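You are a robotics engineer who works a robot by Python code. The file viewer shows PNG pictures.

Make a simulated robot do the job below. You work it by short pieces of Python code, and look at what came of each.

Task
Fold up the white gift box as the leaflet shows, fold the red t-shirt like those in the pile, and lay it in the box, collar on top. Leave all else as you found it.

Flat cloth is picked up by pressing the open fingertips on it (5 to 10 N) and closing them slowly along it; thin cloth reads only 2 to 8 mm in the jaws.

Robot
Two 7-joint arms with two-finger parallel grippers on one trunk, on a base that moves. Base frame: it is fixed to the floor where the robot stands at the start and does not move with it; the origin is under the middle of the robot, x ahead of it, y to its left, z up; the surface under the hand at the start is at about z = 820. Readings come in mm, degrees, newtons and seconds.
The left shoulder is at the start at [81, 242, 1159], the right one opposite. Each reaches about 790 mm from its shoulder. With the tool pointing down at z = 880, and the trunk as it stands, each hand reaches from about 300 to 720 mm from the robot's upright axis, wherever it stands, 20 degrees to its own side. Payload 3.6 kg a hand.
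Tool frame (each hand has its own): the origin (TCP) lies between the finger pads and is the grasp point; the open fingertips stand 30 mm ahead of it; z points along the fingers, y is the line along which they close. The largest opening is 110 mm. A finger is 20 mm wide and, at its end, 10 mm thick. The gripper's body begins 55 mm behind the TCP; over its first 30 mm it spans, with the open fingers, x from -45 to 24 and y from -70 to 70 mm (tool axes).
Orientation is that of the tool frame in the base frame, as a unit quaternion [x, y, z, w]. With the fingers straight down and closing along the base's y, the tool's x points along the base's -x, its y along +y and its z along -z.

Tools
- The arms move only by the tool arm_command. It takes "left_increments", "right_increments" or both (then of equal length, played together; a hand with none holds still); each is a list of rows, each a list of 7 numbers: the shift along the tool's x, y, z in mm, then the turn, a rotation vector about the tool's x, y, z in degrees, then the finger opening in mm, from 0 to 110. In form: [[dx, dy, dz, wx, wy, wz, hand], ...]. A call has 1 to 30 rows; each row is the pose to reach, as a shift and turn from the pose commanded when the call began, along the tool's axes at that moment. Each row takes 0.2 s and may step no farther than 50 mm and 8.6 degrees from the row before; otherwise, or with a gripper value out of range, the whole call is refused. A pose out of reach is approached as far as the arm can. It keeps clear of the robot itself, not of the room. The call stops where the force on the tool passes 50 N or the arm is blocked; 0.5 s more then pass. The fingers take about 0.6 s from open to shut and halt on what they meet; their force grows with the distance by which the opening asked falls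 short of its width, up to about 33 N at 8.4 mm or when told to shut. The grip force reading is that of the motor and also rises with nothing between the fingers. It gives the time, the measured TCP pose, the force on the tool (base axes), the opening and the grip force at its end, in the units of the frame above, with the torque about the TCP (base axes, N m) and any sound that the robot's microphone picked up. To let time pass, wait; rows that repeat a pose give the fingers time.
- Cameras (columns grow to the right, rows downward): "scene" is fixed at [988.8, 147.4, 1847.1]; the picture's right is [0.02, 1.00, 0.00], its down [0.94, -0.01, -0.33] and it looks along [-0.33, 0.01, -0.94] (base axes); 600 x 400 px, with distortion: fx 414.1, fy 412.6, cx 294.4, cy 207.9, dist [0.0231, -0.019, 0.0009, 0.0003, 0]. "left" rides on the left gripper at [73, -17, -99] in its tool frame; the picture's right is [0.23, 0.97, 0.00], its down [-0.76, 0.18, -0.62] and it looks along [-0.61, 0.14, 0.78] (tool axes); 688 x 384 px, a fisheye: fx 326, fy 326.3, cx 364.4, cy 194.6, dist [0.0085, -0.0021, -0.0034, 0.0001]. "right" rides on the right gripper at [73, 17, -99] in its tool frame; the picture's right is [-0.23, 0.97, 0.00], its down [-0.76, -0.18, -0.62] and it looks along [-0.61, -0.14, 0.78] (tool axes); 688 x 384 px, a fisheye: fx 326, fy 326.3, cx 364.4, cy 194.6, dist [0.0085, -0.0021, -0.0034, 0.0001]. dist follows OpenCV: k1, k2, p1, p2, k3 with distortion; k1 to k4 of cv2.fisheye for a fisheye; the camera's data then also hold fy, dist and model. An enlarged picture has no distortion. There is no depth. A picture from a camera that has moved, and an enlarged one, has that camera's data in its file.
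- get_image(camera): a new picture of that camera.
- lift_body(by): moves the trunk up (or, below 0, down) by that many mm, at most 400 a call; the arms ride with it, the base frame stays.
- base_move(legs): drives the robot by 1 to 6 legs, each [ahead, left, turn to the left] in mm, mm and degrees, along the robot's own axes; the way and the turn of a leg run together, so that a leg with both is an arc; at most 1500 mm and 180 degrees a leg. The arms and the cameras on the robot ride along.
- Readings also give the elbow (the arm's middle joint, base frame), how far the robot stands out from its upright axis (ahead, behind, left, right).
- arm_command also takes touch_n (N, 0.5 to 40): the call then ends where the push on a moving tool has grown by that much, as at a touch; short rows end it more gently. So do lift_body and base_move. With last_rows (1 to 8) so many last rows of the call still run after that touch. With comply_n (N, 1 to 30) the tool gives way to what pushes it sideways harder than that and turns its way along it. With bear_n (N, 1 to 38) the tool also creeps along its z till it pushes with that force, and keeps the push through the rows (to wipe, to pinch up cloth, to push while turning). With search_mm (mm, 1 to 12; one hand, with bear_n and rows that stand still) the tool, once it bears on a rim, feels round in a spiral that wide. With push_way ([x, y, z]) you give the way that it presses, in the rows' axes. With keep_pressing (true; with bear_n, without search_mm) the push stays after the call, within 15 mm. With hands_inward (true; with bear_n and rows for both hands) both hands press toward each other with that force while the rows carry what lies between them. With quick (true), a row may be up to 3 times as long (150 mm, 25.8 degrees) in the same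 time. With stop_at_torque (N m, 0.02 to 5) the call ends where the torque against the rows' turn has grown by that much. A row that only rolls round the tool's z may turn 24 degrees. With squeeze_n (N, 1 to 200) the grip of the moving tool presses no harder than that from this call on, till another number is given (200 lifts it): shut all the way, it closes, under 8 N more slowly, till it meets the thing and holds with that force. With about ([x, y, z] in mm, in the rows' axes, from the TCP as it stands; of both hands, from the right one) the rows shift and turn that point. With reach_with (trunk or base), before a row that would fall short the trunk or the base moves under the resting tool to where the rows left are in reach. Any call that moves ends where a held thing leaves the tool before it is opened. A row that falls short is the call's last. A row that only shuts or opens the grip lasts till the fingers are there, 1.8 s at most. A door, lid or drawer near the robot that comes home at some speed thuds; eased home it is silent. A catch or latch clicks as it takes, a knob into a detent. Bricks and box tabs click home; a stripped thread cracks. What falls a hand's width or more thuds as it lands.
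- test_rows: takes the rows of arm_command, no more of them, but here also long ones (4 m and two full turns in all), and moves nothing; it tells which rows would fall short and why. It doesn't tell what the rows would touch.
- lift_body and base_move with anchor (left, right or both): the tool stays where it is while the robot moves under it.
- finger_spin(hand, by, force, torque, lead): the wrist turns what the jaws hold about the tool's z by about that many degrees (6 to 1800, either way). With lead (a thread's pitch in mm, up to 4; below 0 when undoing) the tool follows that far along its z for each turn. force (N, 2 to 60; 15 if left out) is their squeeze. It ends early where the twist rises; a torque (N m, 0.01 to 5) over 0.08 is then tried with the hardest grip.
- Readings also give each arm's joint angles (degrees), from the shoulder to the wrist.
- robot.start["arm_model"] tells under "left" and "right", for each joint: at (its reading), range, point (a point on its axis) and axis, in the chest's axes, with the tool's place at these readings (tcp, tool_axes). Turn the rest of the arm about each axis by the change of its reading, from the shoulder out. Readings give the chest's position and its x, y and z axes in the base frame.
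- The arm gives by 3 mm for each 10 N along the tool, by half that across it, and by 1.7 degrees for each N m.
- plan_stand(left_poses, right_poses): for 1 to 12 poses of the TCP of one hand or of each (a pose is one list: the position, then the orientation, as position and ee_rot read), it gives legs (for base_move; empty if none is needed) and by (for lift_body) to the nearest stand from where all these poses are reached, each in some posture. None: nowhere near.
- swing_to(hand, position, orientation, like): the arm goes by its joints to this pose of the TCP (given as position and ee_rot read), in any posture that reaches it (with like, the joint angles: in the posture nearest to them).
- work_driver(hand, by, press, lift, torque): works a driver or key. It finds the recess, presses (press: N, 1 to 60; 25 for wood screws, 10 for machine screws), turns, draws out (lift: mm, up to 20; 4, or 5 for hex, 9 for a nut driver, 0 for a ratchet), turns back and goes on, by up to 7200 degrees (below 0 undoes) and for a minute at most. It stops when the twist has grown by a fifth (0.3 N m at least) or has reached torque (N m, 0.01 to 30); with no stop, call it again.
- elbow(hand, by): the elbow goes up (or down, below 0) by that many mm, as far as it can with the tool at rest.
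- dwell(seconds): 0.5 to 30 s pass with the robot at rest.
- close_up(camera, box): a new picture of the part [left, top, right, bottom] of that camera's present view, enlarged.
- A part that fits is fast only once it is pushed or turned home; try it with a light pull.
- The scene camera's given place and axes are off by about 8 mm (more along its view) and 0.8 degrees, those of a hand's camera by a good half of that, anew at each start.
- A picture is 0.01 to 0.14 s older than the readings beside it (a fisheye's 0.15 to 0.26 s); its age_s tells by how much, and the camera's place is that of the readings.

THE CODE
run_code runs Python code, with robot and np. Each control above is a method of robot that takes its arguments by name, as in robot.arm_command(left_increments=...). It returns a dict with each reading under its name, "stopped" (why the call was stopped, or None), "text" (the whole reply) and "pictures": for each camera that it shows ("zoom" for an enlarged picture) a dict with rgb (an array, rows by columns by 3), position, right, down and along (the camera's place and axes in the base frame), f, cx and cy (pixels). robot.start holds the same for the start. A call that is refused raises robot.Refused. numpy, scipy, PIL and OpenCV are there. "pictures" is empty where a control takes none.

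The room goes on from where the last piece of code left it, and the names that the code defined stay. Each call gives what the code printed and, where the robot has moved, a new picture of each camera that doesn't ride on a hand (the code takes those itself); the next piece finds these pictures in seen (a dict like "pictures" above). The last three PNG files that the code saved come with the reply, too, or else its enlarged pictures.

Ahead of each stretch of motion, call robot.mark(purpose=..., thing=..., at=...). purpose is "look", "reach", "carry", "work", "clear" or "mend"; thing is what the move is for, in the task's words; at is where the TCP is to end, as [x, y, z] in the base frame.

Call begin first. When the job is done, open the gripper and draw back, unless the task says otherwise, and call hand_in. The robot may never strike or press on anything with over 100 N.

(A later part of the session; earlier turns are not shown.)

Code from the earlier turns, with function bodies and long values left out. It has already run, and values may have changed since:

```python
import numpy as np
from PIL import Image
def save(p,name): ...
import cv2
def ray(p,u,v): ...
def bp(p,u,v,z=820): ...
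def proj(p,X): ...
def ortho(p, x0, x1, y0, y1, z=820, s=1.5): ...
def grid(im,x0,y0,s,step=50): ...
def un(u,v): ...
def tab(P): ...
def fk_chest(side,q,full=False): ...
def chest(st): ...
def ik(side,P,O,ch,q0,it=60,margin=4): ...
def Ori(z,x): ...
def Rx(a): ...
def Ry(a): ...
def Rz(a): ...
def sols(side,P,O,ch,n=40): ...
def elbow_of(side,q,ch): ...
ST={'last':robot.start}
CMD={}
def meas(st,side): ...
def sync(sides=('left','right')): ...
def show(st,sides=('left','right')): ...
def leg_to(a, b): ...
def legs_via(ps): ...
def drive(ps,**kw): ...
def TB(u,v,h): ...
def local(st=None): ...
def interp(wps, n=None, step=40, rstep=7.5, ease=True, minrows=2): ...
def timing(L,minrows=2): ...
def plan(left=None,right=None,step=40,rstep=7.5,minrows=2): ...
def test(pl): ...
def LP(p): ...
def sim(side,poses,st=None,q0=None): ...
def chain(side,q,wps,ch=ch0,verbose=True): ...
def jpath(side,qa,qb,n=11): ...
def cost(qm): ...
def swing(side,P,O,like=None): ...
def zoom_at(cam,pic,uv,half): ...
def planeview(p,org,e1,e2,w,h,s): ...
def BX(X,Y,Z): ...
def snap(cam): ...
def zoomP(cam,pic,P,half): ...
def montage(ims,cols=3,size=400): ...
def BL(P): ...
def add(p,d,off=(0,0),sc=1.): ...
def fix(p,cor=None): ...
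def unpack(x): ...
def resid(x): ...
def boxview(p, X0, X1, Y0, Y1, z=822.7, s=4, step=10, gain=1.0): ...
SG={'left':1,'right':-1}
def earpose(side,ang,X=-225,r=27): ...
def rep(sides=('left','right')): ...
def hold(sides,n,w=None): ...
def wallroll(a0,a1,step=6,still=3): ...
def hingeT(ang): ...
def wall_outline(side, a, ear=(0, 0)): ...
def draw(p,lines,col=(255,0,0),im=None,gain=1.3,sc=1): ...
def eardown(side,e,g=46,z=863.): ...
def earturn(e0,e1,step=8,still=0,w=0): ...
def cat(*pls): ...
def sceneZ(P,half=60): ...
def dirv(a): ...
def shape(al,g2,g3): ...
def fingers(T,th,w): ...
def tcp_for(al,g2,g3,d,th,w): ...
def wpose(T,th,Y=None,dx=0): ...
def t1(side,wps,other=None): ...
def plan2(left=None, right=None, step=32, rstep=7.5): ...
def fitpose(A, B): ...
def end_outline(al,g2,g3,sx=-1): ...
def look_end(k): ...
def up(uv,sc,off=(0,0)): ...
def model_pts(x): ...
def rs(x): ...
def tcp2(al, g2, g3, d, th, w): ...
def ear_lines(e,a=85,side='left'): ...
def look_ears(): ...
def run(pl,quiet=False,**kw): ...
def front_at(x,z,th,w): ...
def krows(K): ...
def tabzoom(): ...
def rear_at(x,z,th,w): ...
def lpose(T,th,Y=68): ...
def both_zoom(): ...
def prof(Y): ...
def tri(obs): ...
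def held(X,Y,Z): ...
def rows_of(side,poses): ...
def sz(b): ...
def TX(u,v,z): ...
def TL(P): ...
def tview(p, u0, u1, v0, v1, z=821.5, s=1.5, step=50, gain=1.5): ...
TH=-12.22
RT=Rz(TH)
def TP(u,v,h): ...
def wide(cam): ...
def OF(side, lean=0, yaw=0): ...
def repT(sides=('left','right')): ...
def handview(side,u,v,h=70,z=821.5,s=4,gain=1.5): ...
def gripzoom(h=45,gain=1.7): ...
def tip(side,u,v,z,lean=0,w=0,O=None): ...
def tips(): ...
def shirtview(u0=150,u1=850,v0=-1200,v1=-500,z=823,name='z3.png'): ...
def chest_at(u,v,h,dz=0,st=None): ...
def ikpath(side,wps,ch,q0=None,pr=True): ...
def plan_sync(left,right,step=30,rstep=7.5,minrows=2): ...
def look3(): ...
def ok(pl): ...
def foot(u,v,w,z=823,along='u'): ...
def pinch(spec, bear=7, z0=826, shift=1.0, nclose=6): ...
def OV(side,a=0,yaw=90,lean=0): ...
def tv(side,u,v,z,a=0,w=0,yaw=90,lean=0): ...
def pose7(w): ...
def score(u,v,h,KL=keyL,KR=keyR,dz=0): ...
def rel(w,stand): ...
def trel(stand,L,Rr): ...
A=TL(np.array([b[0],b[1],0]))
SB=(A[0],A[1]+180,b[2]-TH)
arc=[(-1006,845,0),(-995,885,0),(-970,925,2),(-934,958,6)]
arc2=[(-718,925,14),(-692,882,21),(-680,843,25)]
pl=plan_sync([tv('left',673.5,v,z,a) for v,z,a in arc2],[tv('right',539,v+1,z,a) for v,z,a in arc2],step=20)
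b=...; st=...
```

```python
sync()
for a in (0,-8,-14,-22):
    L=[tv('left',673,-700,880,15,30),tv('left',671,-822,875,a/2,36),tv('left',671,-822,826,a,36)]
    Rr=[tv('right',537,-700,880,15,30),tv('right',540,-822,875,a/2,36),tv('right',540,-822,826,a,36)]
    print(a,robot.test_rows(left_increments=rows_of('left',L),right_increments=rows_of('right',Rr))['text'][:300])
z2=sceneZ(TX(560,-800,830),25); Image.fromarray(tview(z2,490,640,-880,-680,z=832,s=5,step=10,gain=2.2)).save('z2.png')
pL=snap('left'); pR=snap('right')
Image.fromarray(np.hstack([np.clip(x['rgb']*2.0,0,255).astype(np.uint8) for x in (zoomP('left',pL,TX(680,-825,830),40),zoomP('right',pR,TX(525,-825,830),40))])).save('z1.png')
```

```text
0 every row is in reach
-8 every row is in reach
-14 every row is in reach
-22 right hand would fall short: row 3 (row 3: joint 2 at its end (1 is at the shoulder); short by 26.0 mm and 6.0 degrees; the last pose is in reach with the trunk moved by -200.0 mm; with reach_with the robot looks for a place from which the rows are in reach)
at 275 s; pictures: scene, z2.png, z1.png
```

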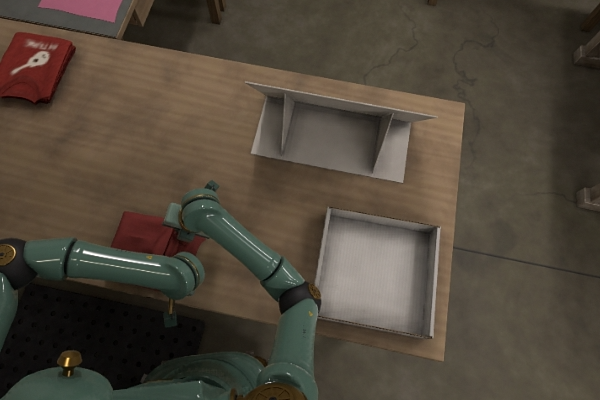

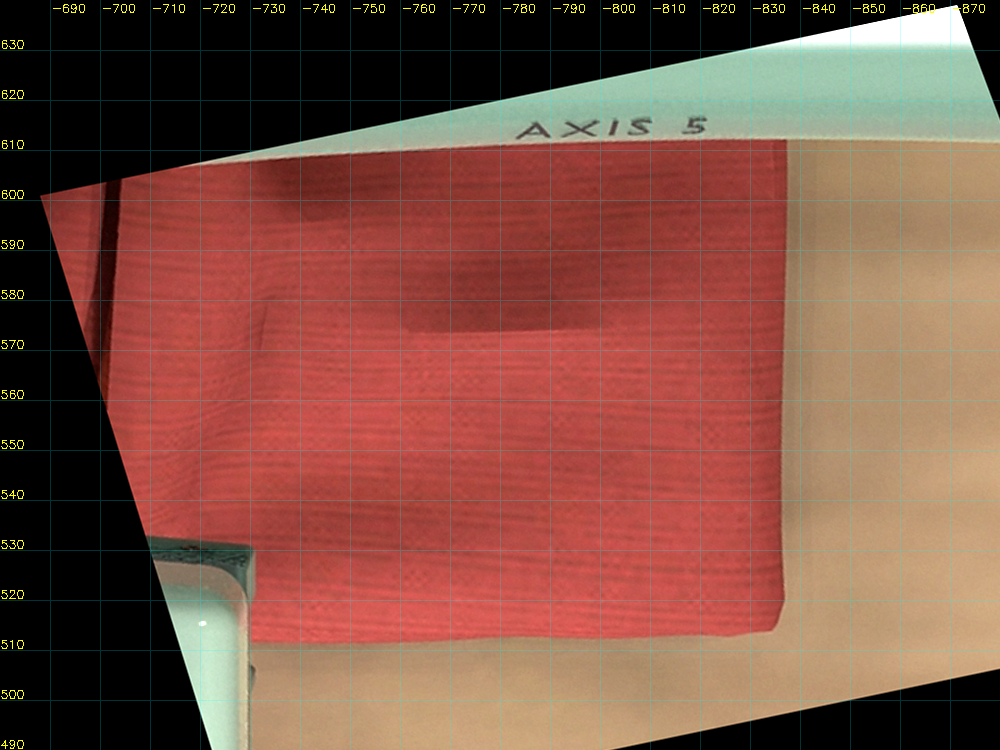

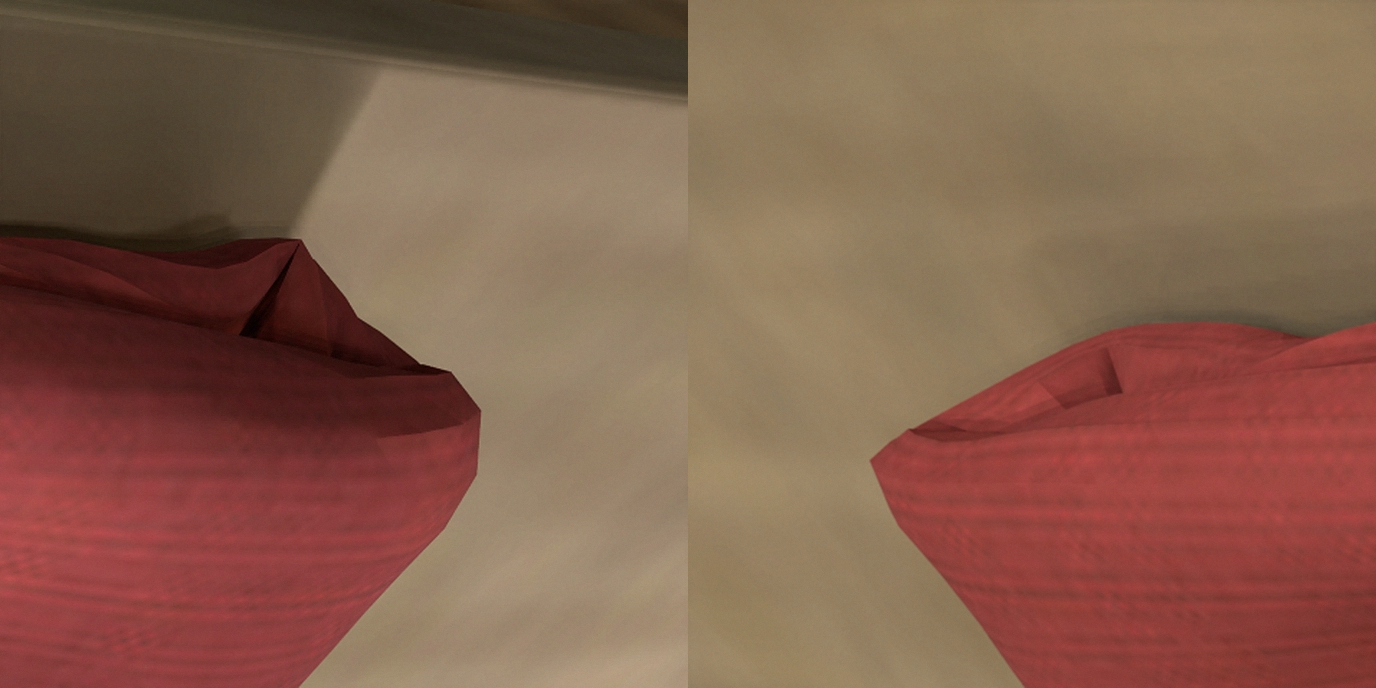

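```python
T=tips()
pa={s:[tv(s,T[s][0],T[s][1],T[s][2]+2,25,18)]*2+[tv(s,T[s][0],T[s][1]+3,T[s][2]+11,23,24),tv(s,T[s][0],T[s][1]+5,T[s][2]+25,20,30)] for s in SG}
CM={s:list(CMD[s]) for s in SG}
for s in SG: CMD[s]=list(pa[s][-1])
pb=plan_sync([tv('left',672,-695,892,14,38),tv('left',670,-770,892,2,38),tv('left',668,-826,866,-8,38)],[tv('right',538,-690,892,14,38),tv('right',540,-770,892,2,38),tv('right',542,-826,866,-8,38)],step=30)
for s in SG: CMD[s]=CM[s]
pb={s:[(a,b,38.) for a,b,c in pb[s]] for s in SG}
pl={s:pa[s]+pb[s] for s in SG}
if ok(pl):
    robot.mark(purpose='reach',thing='red t-shirt: fold edge of the packet',at=tv('left',668,-826,826,-12)[0].tolist())
    st=run(pl); print(tips()); repT(); look3()
    pL=snap('left'); pR=snap('right')
    Image.fromarray(np.hstack([np.clip(x['rgb']*2.0,0,255).astype(np.uint8) for x in (zoomP('left',pL,TX(675,-815,830),70),zoomP('right',pR,TX(535,-815,830),70))])).save('z2.png')
```

```text
12 rows: every row is in reach
  resync right err 5.4 3.4
t 279.0 stopped: None | base [1189.5, -148.4, -174.2]
  left [795.8, -298.0, 896.3] F [-0.5, 0.6, -0.7] T [0.0, 0.02, 0.0] w 38.1 g 0.1 q [69, 41, -70, 115, 111, -111, 86]
  right [677.3, -266.9, 896.8] F [-0.3, -0.4, -0.2] T [0.01, 0.0, -0.03] w 37.9 g 0.3 q [83, -25, -69, 28, 94, -117, -72]
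  >> right hand out of reach, approached as far as the arm can: row 12 (row 12: the arm is stretched; short by 7.0 mm and 0.0 degrees)
  >> left joints allow a turn about the tool's z of: [290.0, -80.0]
  >> right joints allow a turn about the tool's z of: [50.0, -40.0]
  >> stops so far: 1
{'left': array([ 665.72805457, -826.22724045,  866.58958543]), 'right': array([ 542.67235155, -822.54664163,  866.91316983])}
   left table [ 665.7 -830.4  896.3] cmd [ 668.  -830.2  895.7] rot err [-0.  -0.1  0.2] F [-0.6  0.5 -0.7] w 38.1 g 0.1 elbow [  864. -1102.  1033.]
   right table [ 543.3 -825.1  896.8] cmd [ 543.3 -825.1  896.8] rot err [ 0. -0. -0.] F [-0.2 -0.5 -0.2] w 37.9 g 0.3 elbow [ 670. -632. 1090.]
at 279 s; pictures: scene, z3.png, z1.png, z2.png
```

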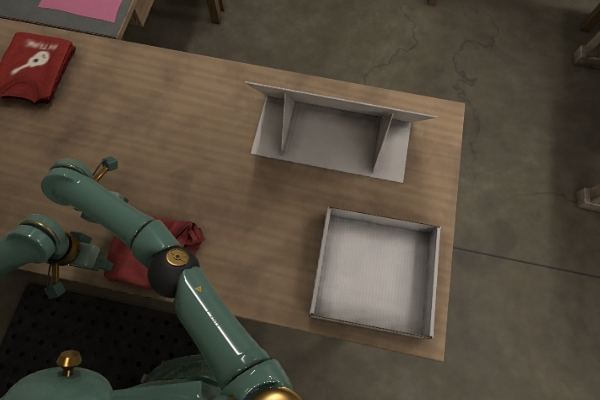

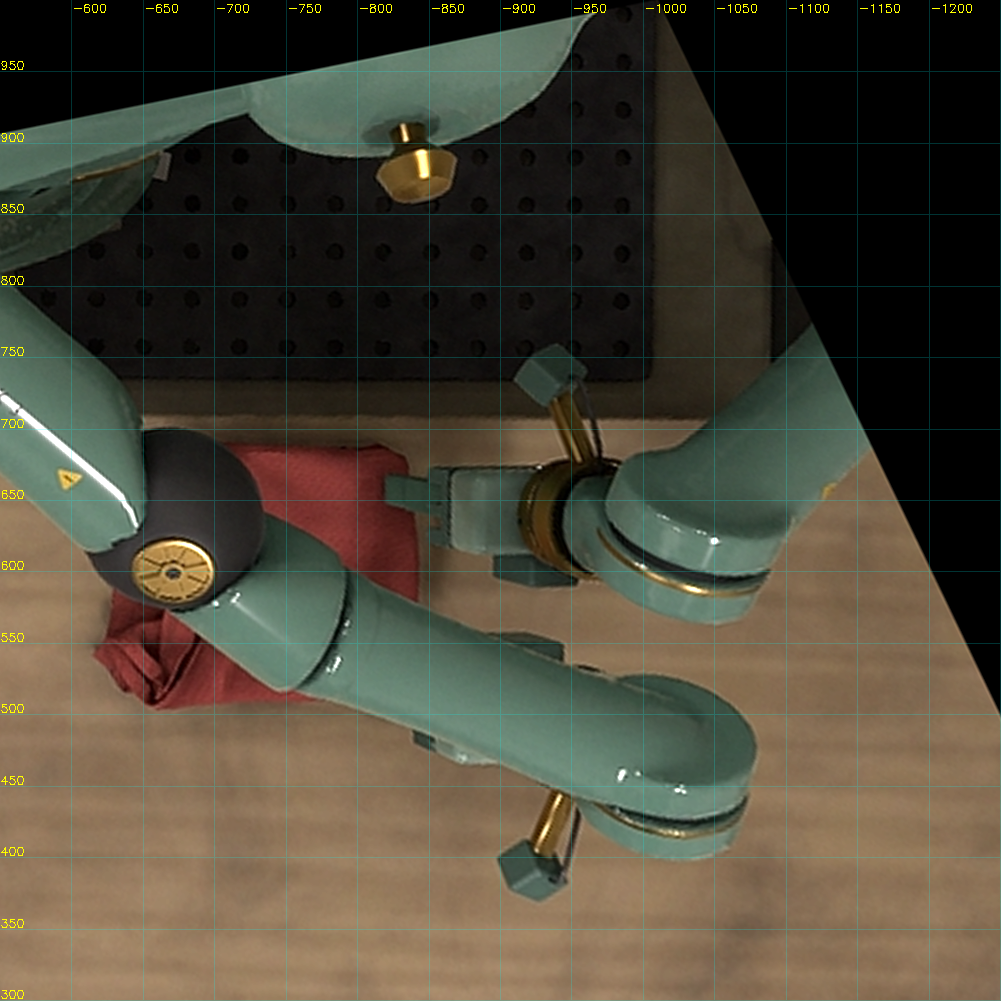

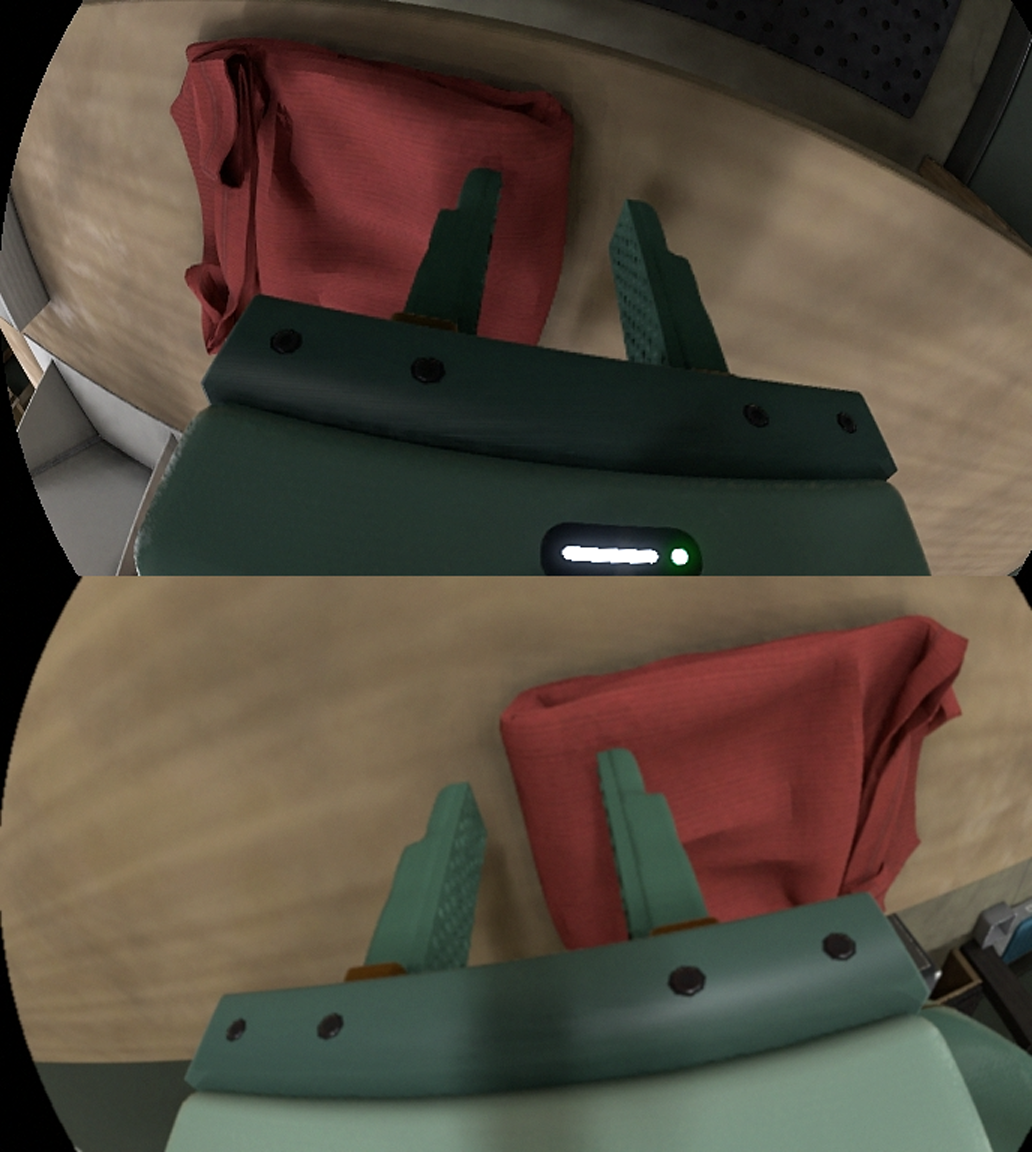

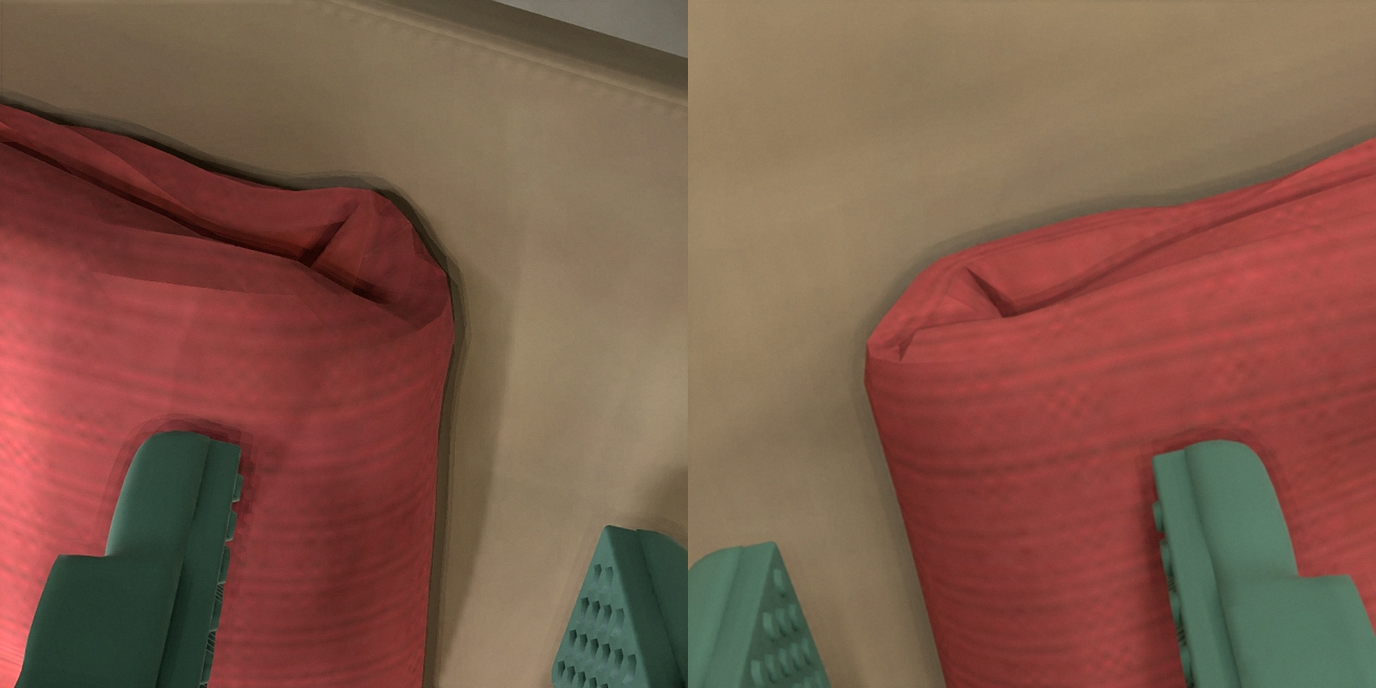

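```python
for z in (828,834):
    print(z,[TL(bp(fix(pL),*x,z)).round(1) for x in ((382,93),(373,180))],[TL(bp(fix(pR),*x,z)).round(1) for x in ((335,96),(363,203))])
print('corner L',TL(bp(fix(pL),367,60,824)).round(1),'corner R',TL(bp(fix(pR),347,77,824)).round(1))
zb=sceneZ(TX(540,-188,850),75); a=tview(zb,380,700,-350,-30,z=875,s=2.5,step=20,gain=1.3); b=tview(zb,380,700,-350,-30,z=823,s=2.5,step=20,gain=1.3)
Image.fromarray(np.hstack([a,b])).save('z1.png')
for stand in [(1015,-605,-157),(1015,-615,-156),(1005,-615,-157)]:
    L=[tv('left',668,-826,866,-8,38),tv('left',668,-826,826,-12,38),tv('left',668,-815,826,-22,10),tv('left',668,-740,950,-5,10),tv('left',668,-700,1080,0,10)]
    Rr=[tv('right',542,-826,866,-8,38),tv('right',542,-826,826,-12,38),tv('right',542,-815,826,-22,10),tv('right',542,-740,950,-5,10),tv('right',542,-700,1080,0,10)]
    print(stand,trel(stand,L,Rr)[:400].replace('\n',' | '))
    _=ikpath('right',Rr[1:3],chest_at(*stand))
```

```text
828 [array([ 678.9, -823.7,  828. ]), array([ 619.5, -833.3,  828. ])] [array([ 529.9, -831.6,  828. ]), array([ 606.3, -834.4,  828. ])]
834 [array([ 681. , -823.7,  834. ]), array([ 623.6, -833. ,  834. ])] [array([ 527.9, -831. ,  834. ]), array([ 601.6, -833.7,  834. ])]
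corner L [ 694.4 -810.6  824. ] corner R [ 522.3 -822.6  824. ]
(1015, -605, -157) every row is in reach
right [ 542. -826.  826.] [82, -19, -80, 21, 101, -116, -72] 55.2 5.2
right [ 542. -815.  826.] [77, -19, -52, 21, 78, -135, -64] 96.4 8.4
(1015, -615, -156) every row is in reach
right [ 542. -826.  826.] [78, -17, -71, 35, 97, -125, -63] 0.0 0.0
right [ 542. -815.  826.] [83, -19, -74, 6, 94, -121, -78] 128.2 10.0
(1005, -615, -157) every row is in reach
right [ 542. -826.  826.] [77, -19, -71, 35, 97, -125, -62] 0.0 0.0
right [ 542. -815.  826.] [85, -19, -77, 6, 93, -115, -88] 148.3 5.5
at 279 s; pictures: scene, z1.png
```

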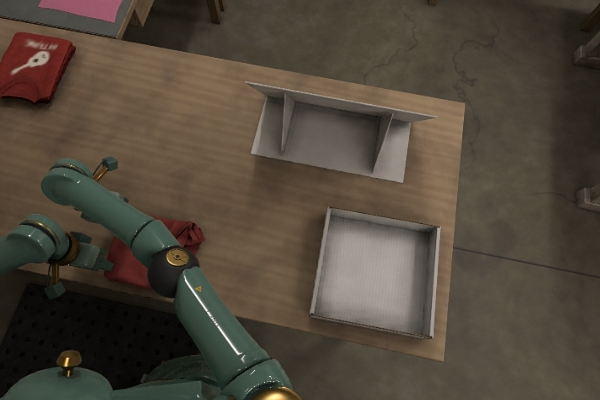

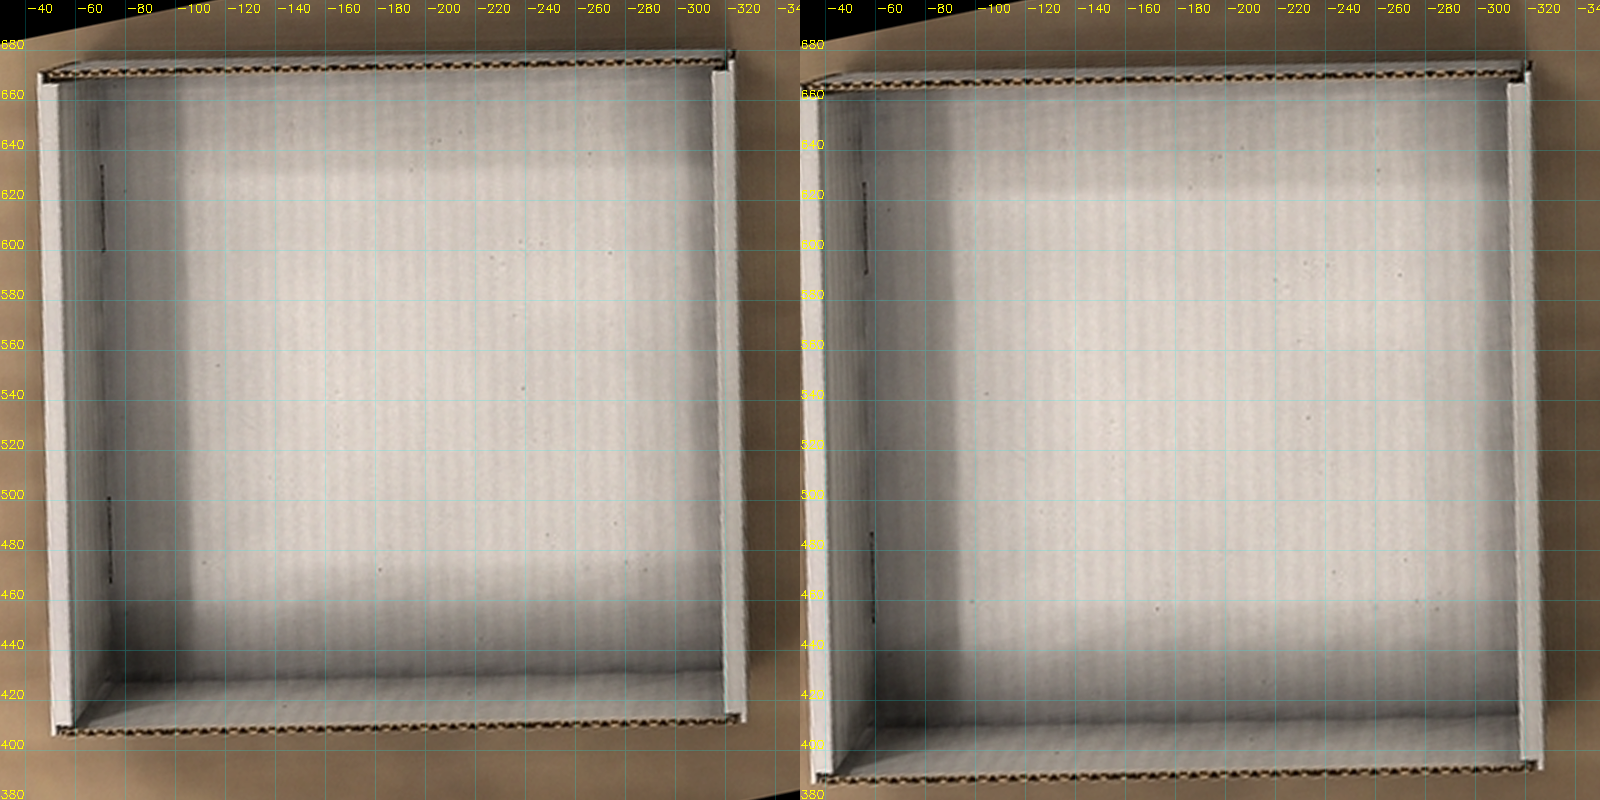

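```python
st=drive([TP(1012,-620,-155)],anchor='both'); print(tips()); b=st['robot x, y, heading']; print(TL(np.array([b[0],b[1],0])),b[2]-TH)
pl=plan_sync([tv('left',667,-819,850,-9,38),tv('left',667,-819,831,-9,38)],[tv('right',542,-825,850,-9,38),tv('right',542,-825,831,-9,38)],step=14)
pl={s:[(a,b_,38.) for a,b_,c in pl[s]] for s in SG}
if ok(pl):
    st=run(pl); print(tips()); repT()
    gripzoom(h=100,gain=2.0)
```

```text
[[13.4, 15.3, 6.98]]
t 280.8 stopped: None | base [1180.3, -169.8, -167.3]
  left [797.7, -298.7, 896.0] F [-0.2, 0.0, 0.1] T [0.0, 0.04, 0.01] w 38.1 g 0.1 q [71, 30, -72, 111, 112, -114, 88]
  right [673.8, -274.0, 894.2] F [-0.5, -0.4, 0.0] T [-0.04, 0.0, 0.0] w 37.9 g 0.1 q [77, -8, -66, 54, 106, -137, -49]
  >> stops so far: 1
{'left': array([ 667.78616621, -826.44386221,  866.29890155]), 'right': array([ 541.60555184, -828.63524647,  864.48468719])}
[1014.3530397  -623.70460942    0.        ] -155.08
4 rows: every row is in reach
t 282.4 stopped: None | base [1180.3, -169.7, -167.3]
  left [799.1, -294.1, 859.8] F [-0.8, 0.5, 0.8] T [0.02, 0.0, 0.0] w 38.1 g 0.0 q [66, 29, -73, 109, 104, -110, 84]
  right [675.1, -270.5, 863.2] F [0.6, 0.3, 0.5] T [0.0, -0.01, -0.03] w 37.9 g 0.1 q [75, -8, -69, 52, 101, -131, -53]
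  >> left joints allow a turn about the tool's z of: [280.0, -80.0]
  >> right joints allow a turn about the tool's z of: [250.0, -130.0]
  >> stops so far: 1
{'left': array([ 667.95431054, -821.49870491,  830.1213184 ]), 'right': array([ 541.94821485, -824.35851335,  833.57016985])}
   left table [ 668.1 -825.9  859.8] cmd [ 667.  -823.7  860.6] rot err [-0.6  0.4 -0.5] F [-0.9  0.3  0.8] w 38.1 g 0.0 elbow [  878. -1095.  1005.]
   right table [ 541.9 -829.1  863.2] cmd [ 542.  -829.7  860.6] rot err [ 0.  -0.1  0.1] F [0.5 0.4 0.5] w 37.9 g 0.1 elbow [ 610. -622. 1038.]
at 282 s; pictures: scene, z1.png
```

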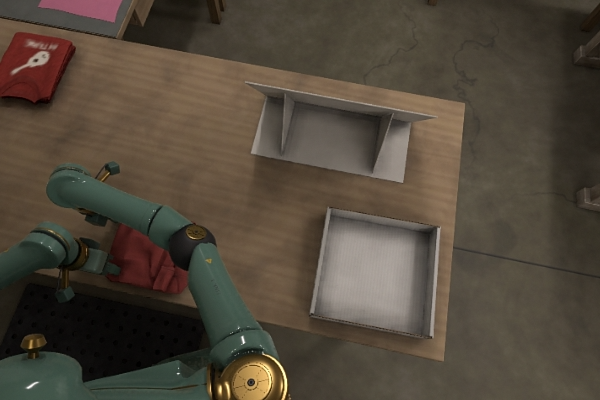

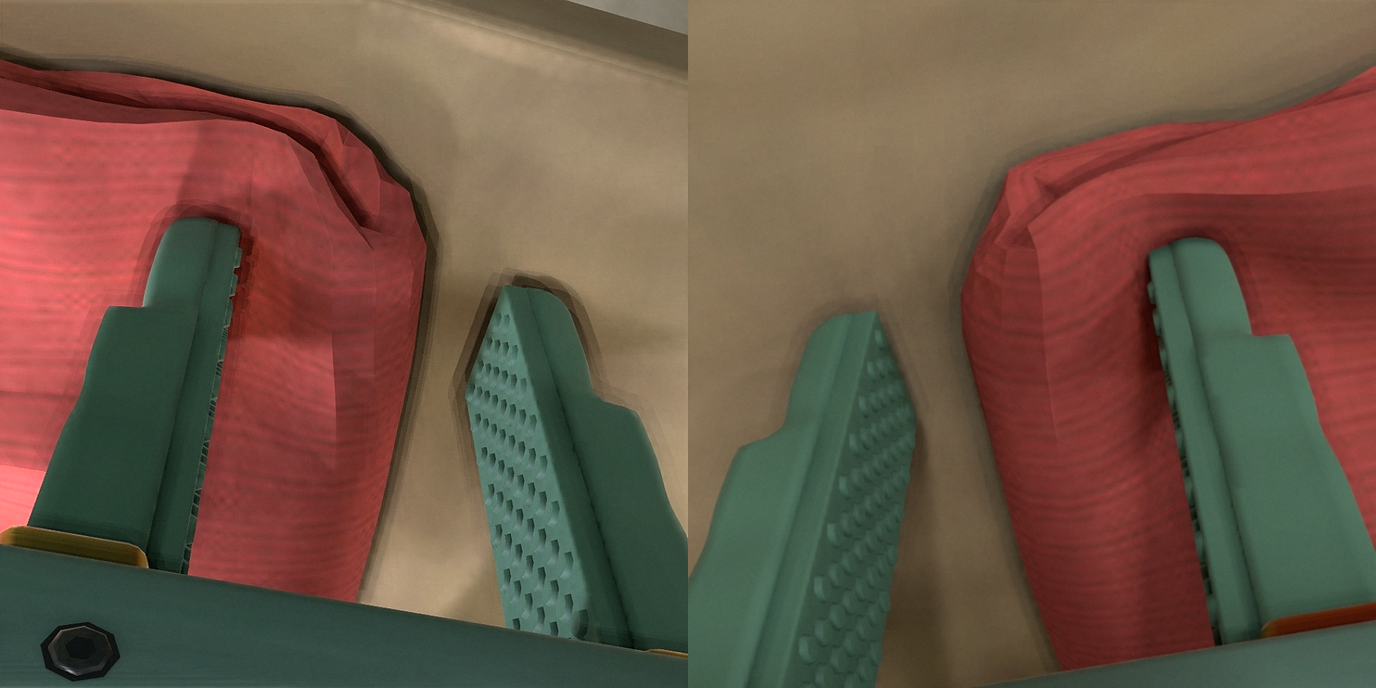

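```python
st=run(hold(('left','right'),5),quiet=True,bear_n=6); print(tips()); repT()
pl={}
for s in SG:
    P,O,w=CMD[s]; yv=O[:,1]*np.sign(O[:,1]@RT[:,1]); Pi=P+30*O[:,2]+yv*19
    rows=[]
    for wv,a in ((33,-10),(28,-11.5),(23,-13.5),(18,-16),(13,-18),(7,-19),(0,-19),(0,-19),(0,-19)):
        Oa=OV(s,a); ya=Oa[:,1]*np.sign(Oa[:,1]@RT[:,1]); rows.append((Pi-ya*max(wv,12)/2-30*Oa[:,2],Oa,float(wv)))
    pl[s]=rows
if ok(pl):
    st=run(pl,bear_n=6); print(tips()); repT()
gripzoom(h=100,gain=2.0)
```

```text
resync left err 4.8 0.7
  resync right err 6.2 0.1
{'left': array([ 669.35442903, -821.33862242,  827.43016499]), 'right': array([ 543.88261238, -822.70522442,  825.56915539])}
   left table [ 669.5 -825.8  857.1] cmd [ 669.5 -825.8  857.1] rot err [-0. -0. -0.] F [-0.4 -0.2  1.8] w 38.1 g 0.0 elbow [  876. -1094.  1003.]
   right table [ 543.9 -827.4  855.2] cmd [ 543.9 -827.4  855.2] rot err [ 0. -0.  0.] F [-0.3 -0.5  1.1] w 37.9 g 0.2 elbow [ 613. -621. 1035.]
9 rows: every row is in reach
  resync left err 3.5 0.2
  resync right err 3.5 0.6
t 285.8 stopped: None | base [1180.3, -169.7, -167.3]
  left [799.2, -287.2, 858.5] F [-1.2, 0.4, 8.0] T [0.07, -0.03, 0.0] w 6.7 g 26.9 q [61, 31, -67, 107, 107, -102, 74]
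  right [677.4, -259.0, 856.9] F [0.5, 0.3, 6.2] T [0.04, -0.05, -0.03] w 7.1 g 30.0 q [77, -14, -72, 40, 104, -137, -53]
  >> left joints allow a turn about the tool's z of: [270.0, -90.0]
  >> right joints allow a turn about the tool's z of: [250.0, -140.0]
  >> stops so far: 1
{'left': array([ 666.6850913 , -809.35401277,  830.13084722]), 'right': array([ 541.59328305, -807.80989023,  828.45104795])}
   left table [ 666.7 -819.1  858.5] cmd [ 666.7 -819.1  858.5] rot err [-0.  0. -0.] F [-1.1 -1.1  8.5] w 6.7 g 26.9 elbow [  893. -1096.   989.]
   right table [ 541.7 -817.3  856.9] cmd [ 541.7 -817.3  856.9] rot err [-0. -0.  0.] F [ 0.5 -0.4  5.9] w 7.1 g 30.0 elbow [ 633. -650. 1050.]
at 286 s; pictures: scene, z1.png
```

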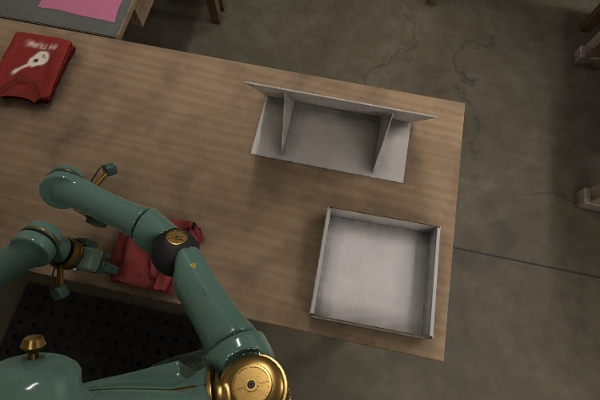

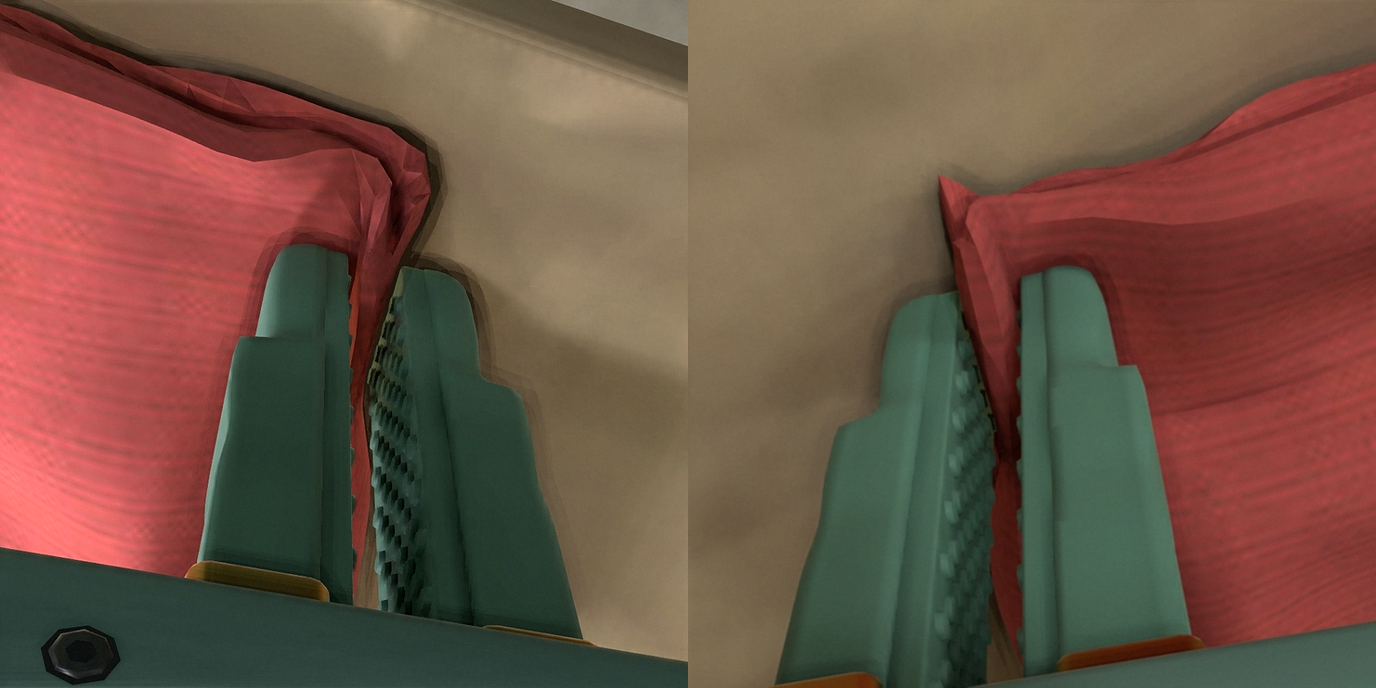

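```python
def both(v,z,a,uc,w=0): return tv('left',uc+62.5,v-1,z,a,w),tv('right',uc-62.5,v+1,z,a,w)
def LR(path,w=0):
    x=[both(v,z,a,uc,w) for v,z,a,uc in path]; return [p[0] for p in x],[p[1] for p in x]
lift=[(-806,860,-16,604),(-790,915,-11,604),(-762,975,-6,604),(-735,1040,-2,600),(-720,1105,0,590)]
L,Rr=LR(lift); pl=plan_sync(L,Rr,step=24); ok(pl)
lay=[(-300,1100,0,546),(-298,1030,0,546),(-250,985,5,545),(-180,915,10,544),(-120,850,5,543),(-97,832,0,542)]
L2,R2=LR(lay)
for stand in [(1000,-130,-155),(1000,-100,-155),(1000,-70,-155),(1000,-160,-160),(1000,-130,-160),(1000,-180,-165),(1000,-40,-150)]:
    t=trel(stand,L2,R2); print(stand,t[:260].replace('\n',' | '))
```

```text
14 rows: every row is in reach
(1000, -130, -155) every row is in reach
(1000, -100, -155) every row is in reach
(1000, -70, -155) every row is in reach
(1000, -160, -160) every row is in reach
(1000, -130, -160) every row is in reach
(1000, -180, -165) every row is in reach
(1000, -40, -150) every row is in reach
at 286 s; pictures: scene
```

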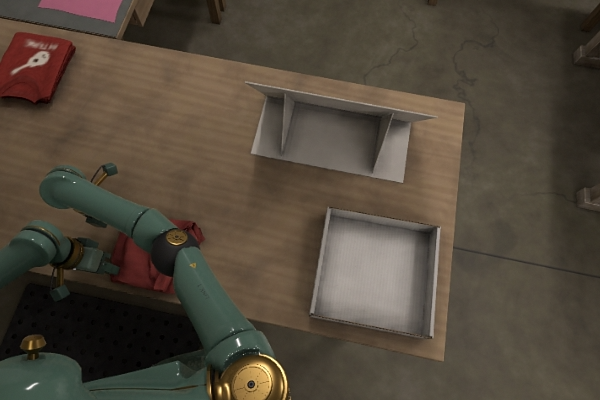

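```python
lift=[(-806,858,-16,604),(-792,915,-10,602),(-780,980,-5,595),(-780,1050,-1,582),(-790,1122,0,564)]
L,Rr=LR(lift); pl=plan_sync(L,Rr,step=24)
if ok(pl):
    robot.mark(purpose='carry',thing='folded red t-shirt into the gift box',at=tv('left',604,-98,832,0)[0].tolist())
    st=run(pl); print(tips()); repT()
ims=[np.clip(snap(s)['rgb']*1.6,0,255).astype(np.uint8) for s in ('left','right')]
Image.fromarray(cv2.resize(np.vstack(ims),None,fx=1.5,fy=1.5,interpolation=cv2.INTER_CUBIC)).save('z1.png')
z=sceneZ(TX(565,-790,1000),55); Image.fromarray(np.clip(z['rgb']*1.7,0,255).astype(np.uint8)).save('z2.png')
```

```text
14 rows: every row is in reach
  resync right err 8.6 0.4
t 289.7 stopped: None | base [1180.3, -169.7, -167.3]
  left [764.9, -254.2, 1147.8] F [-0.7, -0.9, -1.3] T [0.01, 0.0, 0.03] w 5.4 g 23.8 q [115, 17, -78, 94, 154, -130, 102]
  right [639.1, -227.7, 1147.0] F [0.3, -0.3, -0.1] T [0.07, -0.04, -0.02] w 6.7 g 28.8 q [113, 1, -77, 53, 150, -144, -43]
  >> left joints allow a turn about the tool's z of: [300.0, -90.0]
  >> right joints allow a turn about the tool's z of: [240.0, -150.0]
  >> stops so far: 1
{'left': array([ 626.33004984, -793.92658488, 1117.80078039]), 'right': array([ 497.71177205, -794.66101087, 1117.00060017])}
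   left table [ 626.2 -794.1 1147.8] cmd [ 626.5 -791.  1152. ] rot err [ 0.4 -0.2 -0.1] F [-0.5 -1.  -1.3] w 5.4 g 23.8 elbow [  802. -1059.  1243.]
   right table [ 497.7 -794.8 1147. ] cmd [ 497.7 -794.8 1147. ] rot err [ 0. -0.  0.] F [ 0.4 -0.2 -0.1] w 6.7 g 28.8 elbow [ 571. -591. 1231.]
at 290 s; pictures: scene, z1.png, z2.png
```

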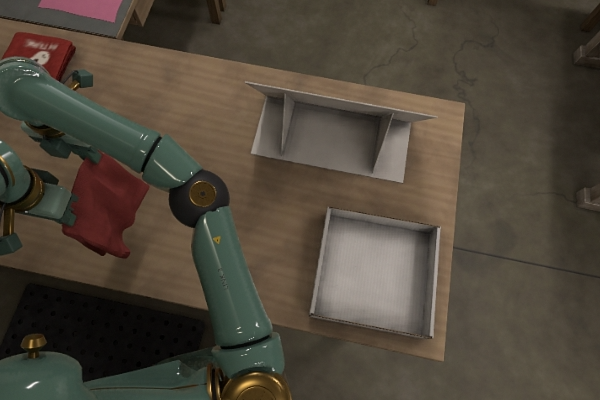

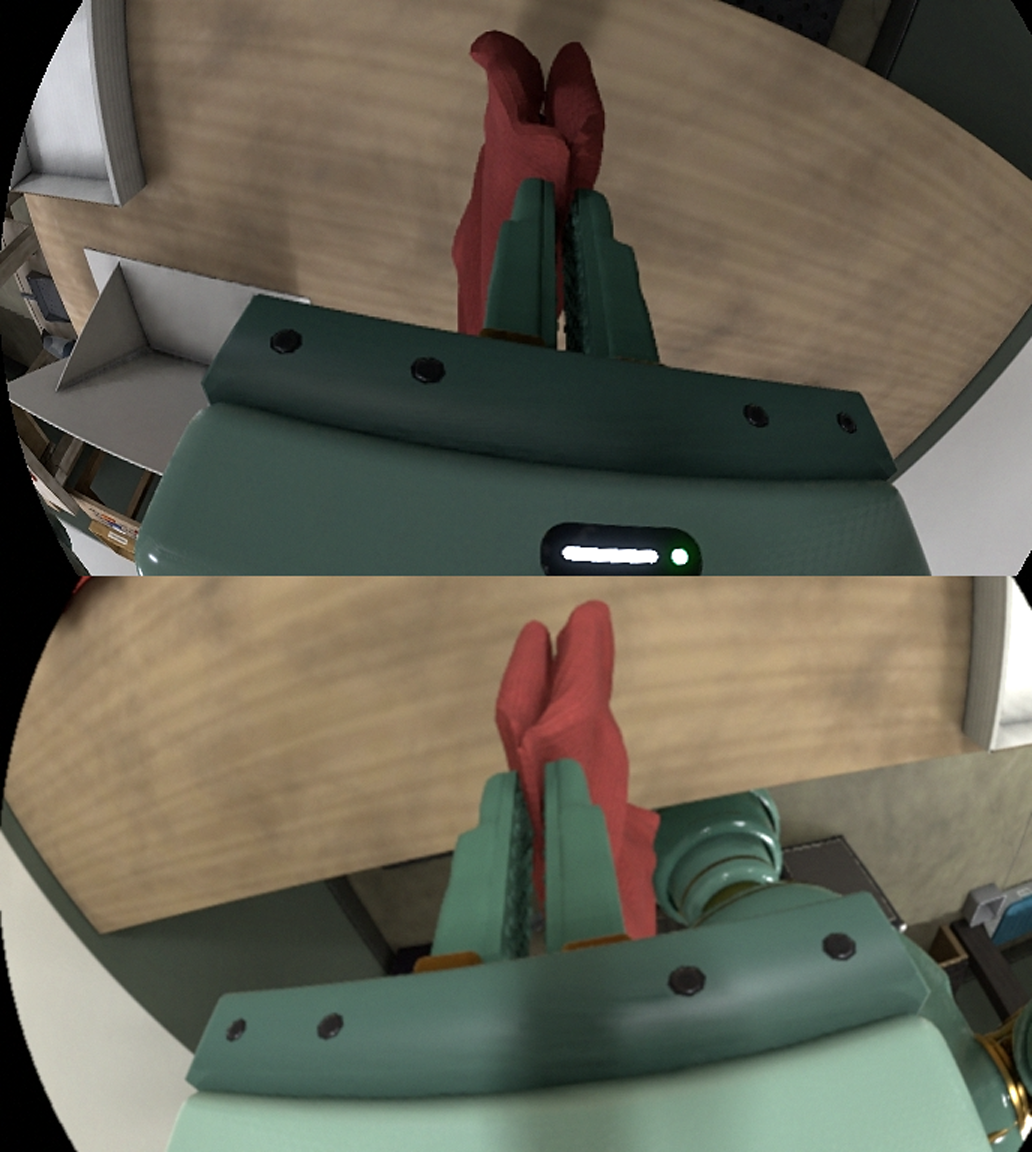

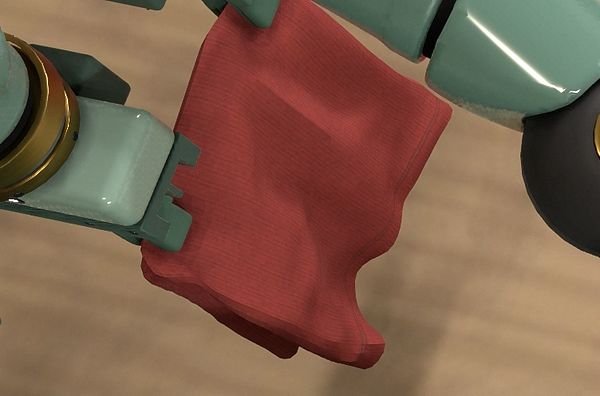

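```python
def onv(p,px,v):
    q=fix(p); d=ray(q,*px); o=TL(q['position']); dl=RT.T@d; return o+dl*(v-o[1])/dl[1]
pL=snap('left'); pR=snap('right')
for nm,px in (('hem far',(452,108)),('hem near',(383,362)),('shoulder near',(297,355)),('hem mid',(400,235))):
    print(nm,[onv(z,px,v).round() for v in (-770,-790,-810)])
for nm,a,b,c in (('hem near',(380,352),pL,(473/1.5,48/1.5)),('sh near',(295,355),pL,(575/1.5,42/1.5)),('hem far',(450,106),pR,(600/1.5,(602-576)/1.5))):
    X,e=tri([(z,a),(b,c)]); print(nm,TL(X).round(),e)
```

```text
hem far [array([ 453., -770.,  888.]), array([ 438., -790.,  842.]), array([ 423., -810.,  797.])]
hem near [array([ 629., -770.,  860.]), array([ 622., -790.,  813.]), array([ 616., -810.,  766.])]
shoulder near [array([ 651., -770.,  979.]), array([ 646., -790.,  937.]), array([ 641., -810.,  896.])]
hem mid [array([ 550., -770.,  900.]), array([ 540., -790.,  855.]), array([ 530., -810.,  810.])]
hem near [ 636. -739.  942.] [np.float64(1.3), np.float64(1.3)]
sh near [ 647. -803.  913.] [np.float64(3.6), np.float64(3.6)]
hem far [ 472. -749.  944.] [np.float64(2.9), np.float64(2.9)]
at 290 s; pictures: none, as the robot has not moved
```

```python
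lay=[(-400,1115,0,548),(-395,1036,0,548),(-340,1022,3,547),(-290,1010,6,546),(-250,982,9,545),(-200,935,11,544),(-150,885,9,543),(-115,848,4,542),(-98,833,0,542)]
L2,R2=LR(lay)
for stand in [(1000,-150,-155),(1000,-180,-155),(1000,-200,-155),(1000,-130,-152),(1000,-160,-152),(1000,-220,-160),(1020,-190,-155)]:
    t=trel(stand,L2,R2); print(stand,t[:300].replace('\n',' | '))
for stand in [(1000,-190,-155)]:
    ch=chest_at(*stand); _=ikpath('right',R2,ch); _=ikpath('left',L2,ch)
```

```text
(1000, -150, -155) left hand would fall short: row 8, 9 (row 8: joint 2 at its end (1 is at the shoulder); short by 28.0 mm and 3.0 degrees; no clear posture reaches the last pose from here; it does with the base -71.0 mm ahead and -71.0 to the left; it does with the tool turned by [15.0, -3.0, 0.0] degrees about the 
(1000, -180, -155) left hand would fall short: row 7, 8, 9 (row 7: joint 2 at its end (1 is at the shoulder); short by 41.0 mm and 1.0 degrees; no clear posture reaches the last pose from here; it does with the base -71.0 mm ahead and -71.0 to the left; it does with the tool turned by [15.0, -3.0, 0.0] degrees about t
(1000, -200, -155) left hand would fall short: row 6, 7, 8, 9 (row 6: joint 2 at its end (1 is at the shoulder); short by 3.0 mm and 0.0 degrees; no clear posture reaches the last pose from here; it does with the base -71.0 mm ahead and -71.0 to the left; it does with the tool turned by [29.0, -6.0, 0.0] degrees about
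(1000, -130, -152) left hand would fall short: row 8, 9 (row 8: joint 2 at its end (1 is at the shoulder); short by 28.0 mm and 3.0 degrees; no clear posture reaches the last pose from here; it does with the base -71.0 mm ahead and -71.0 to the left; it does with the tool turned by [14.0, -4.0, 0.0] degrees about the 
(1000, -160, -152) left hand would fall short: row 7, 8, 9 (row 7: joint 2 at its end (1 is at the shoulder); short by 41.0 mm and 1.0 degrees; no clear posture reaches the last pose from here; it does with the base -71.0 mm ahead and -71.0 to the left; it does with the tool turned by [14.0, -4.0, 0.0] degrees about t
(1000, -220, -160) left hand would fall short: row 7, 8, 9 (row 7: joint 2 at its end (1 is at the shoulder); short by 53.0 mm and 1.0 degrees; no clear posture reaches the last pose from here; it does with the base -71.0 mm ahead and -71.0 to the left; it does with the tool turned by [30.0, -4.0, 0.0] degrees about t
(1020, -190, -155) left hand would fall short: row 7, 8, 9 (row 7: joint 2 at its end (1 is at the shoulder); short by 70.0 mm and 2.0 degrees; no clear posture reaches the last pose from here; it does with the base -71.0 mm ahead and -71.0 to the left; it does with the tool turned by [29.0, -6.0, 0.0] degrees about t
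right [ 485. -399. 1115.] [113, -10, -75, 36, 143, -143, -52] 0.0 0.0
right [ 485. -394. 1036.] [103, -3, -76, 52, 133, -133, -51] 0.0 0.0
right [ 485. -339. 1022.] [100, 12, -77, 75, 133, -129, -47] 0.0 0.0
right [ 484. -289. 1010.] [98, 24, -75, 89, 132, -125, -47] 0.0 0.0
right [ 482. -249.  982.] [92, 34, -73, 99, 127, -119, -50] 0.0 0.0
right [ 481. -199.  935.] [83, 44, -70, 108, 119, -113, -56] 0.0 0.0
right [ 480. -149.  885.] [75, 52, -69, 112, 112, -109, -63] 0.0 0.0
right [ 479. -114.  848.] [72, 55, -72, 112, 109, -109, -65] 0.0 0.0
right [480. -97. 833.] [72, 55, -74, 111, 108, -111, -65] 0.0 0.0
left [ 610. -401. 1115.] [115, 23, -79, 94, 154, -130, 97] 0.0 0.0
left [ 610. -396. 1036.] [104, 23, -80, 100, 141, -123, 96] 0.0 0.0
left [ 609. -341. 1022.] [107, 14, -84, 99, 138, -119, 101] 0.0 0.0
left [ 608. -291. 1010.] [109, 5, -88, 96, 137, -117, 106] 0.0 0.0
left [ 607. -251.  982.] [108, -4, -91, 92, 134, -115, 108] 0.0 0.0
left [ 606. -201.  935.] [104, -14, -95, 84, 129, -113, 110] 0.0 0.0
left [ 606. -151.  885.] [92, -19, -94, 75, 120, -115, 110] 26.8 3.0
left [ 604. -116.  848.] [82, -19, -91, 70, 109, -112, 107] 56.7 5.9
left [604. -99. 833.] [78, -19, -90, 69, 104, -108, 104] 62.1 6.2
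at 290 s; pictures: scene
```

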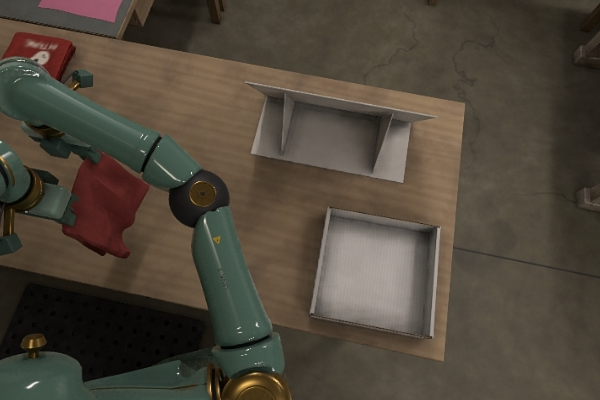

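```python
lay=[(-395,1090,14,548),(-390,1036,16,548),(-340,1022,14,547),(-290,1010,12,546),(-250,982,10,545),(-200,935,7,544),(-150,885,4,543),(-115,848,1,542),(-98,833,0,542)]
L2,R2=LR(lay)
for stand in [(1000,-80,-155),(1000,-100,-155),(1000,-120,-155),(1000,-140,-160),(1000,-160,-160),(1000,-200,-166),(1000,-220,-168)]:
    t=trel(stand,L2,R2); print(stand,t[:200].replace('\n',' | '))
for stand in [(1000,-100,-155)]:
    ch=chest_at(*stand); _=ikpath('right',R2,ch); _=ikpath('left',L2,ch)
```

```text
(1000, -80, -155) every row is in reach
(1000, -100, -155) every row is in reach
(1000, -120, -155) every row is in reach
(1000, -140, -160) every row is in reach
(1000, -160, -160) every row is in reach
(1000, -200, -166) every row is in reach
(1000, -220, -168) every row is in reach
right [ 485. -394. 1090.] [111, -19, -61, 14, 113, -117, -78] 39.7 3.8
right [ 486. -389. 1036.] [99, -11, -64, 41, 110, -114, -68] 0.0 0.0
right [ 485. -339. 1022.] [95, 0, -66, 60, 116, -119, -58] 0.0 0.0
right [ 484. -289. 1010.] [93, 10, -68, 74, 120, -122, -52] 0.0 0.0
right [ 482. -249.  982.] [91, 17, -70, 83, 121, -121, -51] 0.0 0.0
right [ 481. -199.  935.] [86, 25, -73, 91, 118, -119, -51] 0.0 0.0
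right [ 480. -149.  885.] [80, 33, -74, 98, 114, -117, -54] 0.0 0.0
right [ 479. -114.  848.] [77, 37, -76, 100, 110, -116, -56] 0.0 0.0
right [480. -97. 833.] [75, 39, -77, 101, 108, -114, -58] 0.0 0.0
left [ 610. -396. 1090.] [115, 28, -86, 96, 148, -137, 95] 0.0 0.0
left [ 610. -391. 1036.] [110, 27, -88, 100, 139, -132, 95] 0.0 0.0
left [ 609. -341. 1022.] [110, 22, -90, 101, 138, -127, 98] 0.0 0.0
left [ 608. -291. 1010.] [110, 15, -91, 100, 137, -122, 101] 0.0 0.0
left [ 607. -251.  982.] [107, 10, -92, 99, 133, -117, 103] 0.0 0.0
left [ 606. -201.  935.] [101, 4, -93, 96, 125, -112, 104] 0.0 0.0
left [ 606. -151.  885.] [93, -3, -94, 91, 117, -107, 104] 0.0 0.0
left [ 604. -116.  848.] [87, -7, -94, 86, 110, -103, 101] 0.0 0.0
left [604. -99. 833.] [84, -10, -95, 83, 108, -102, 101] 0.0 0.0
at 290 s; pictures: scene
```

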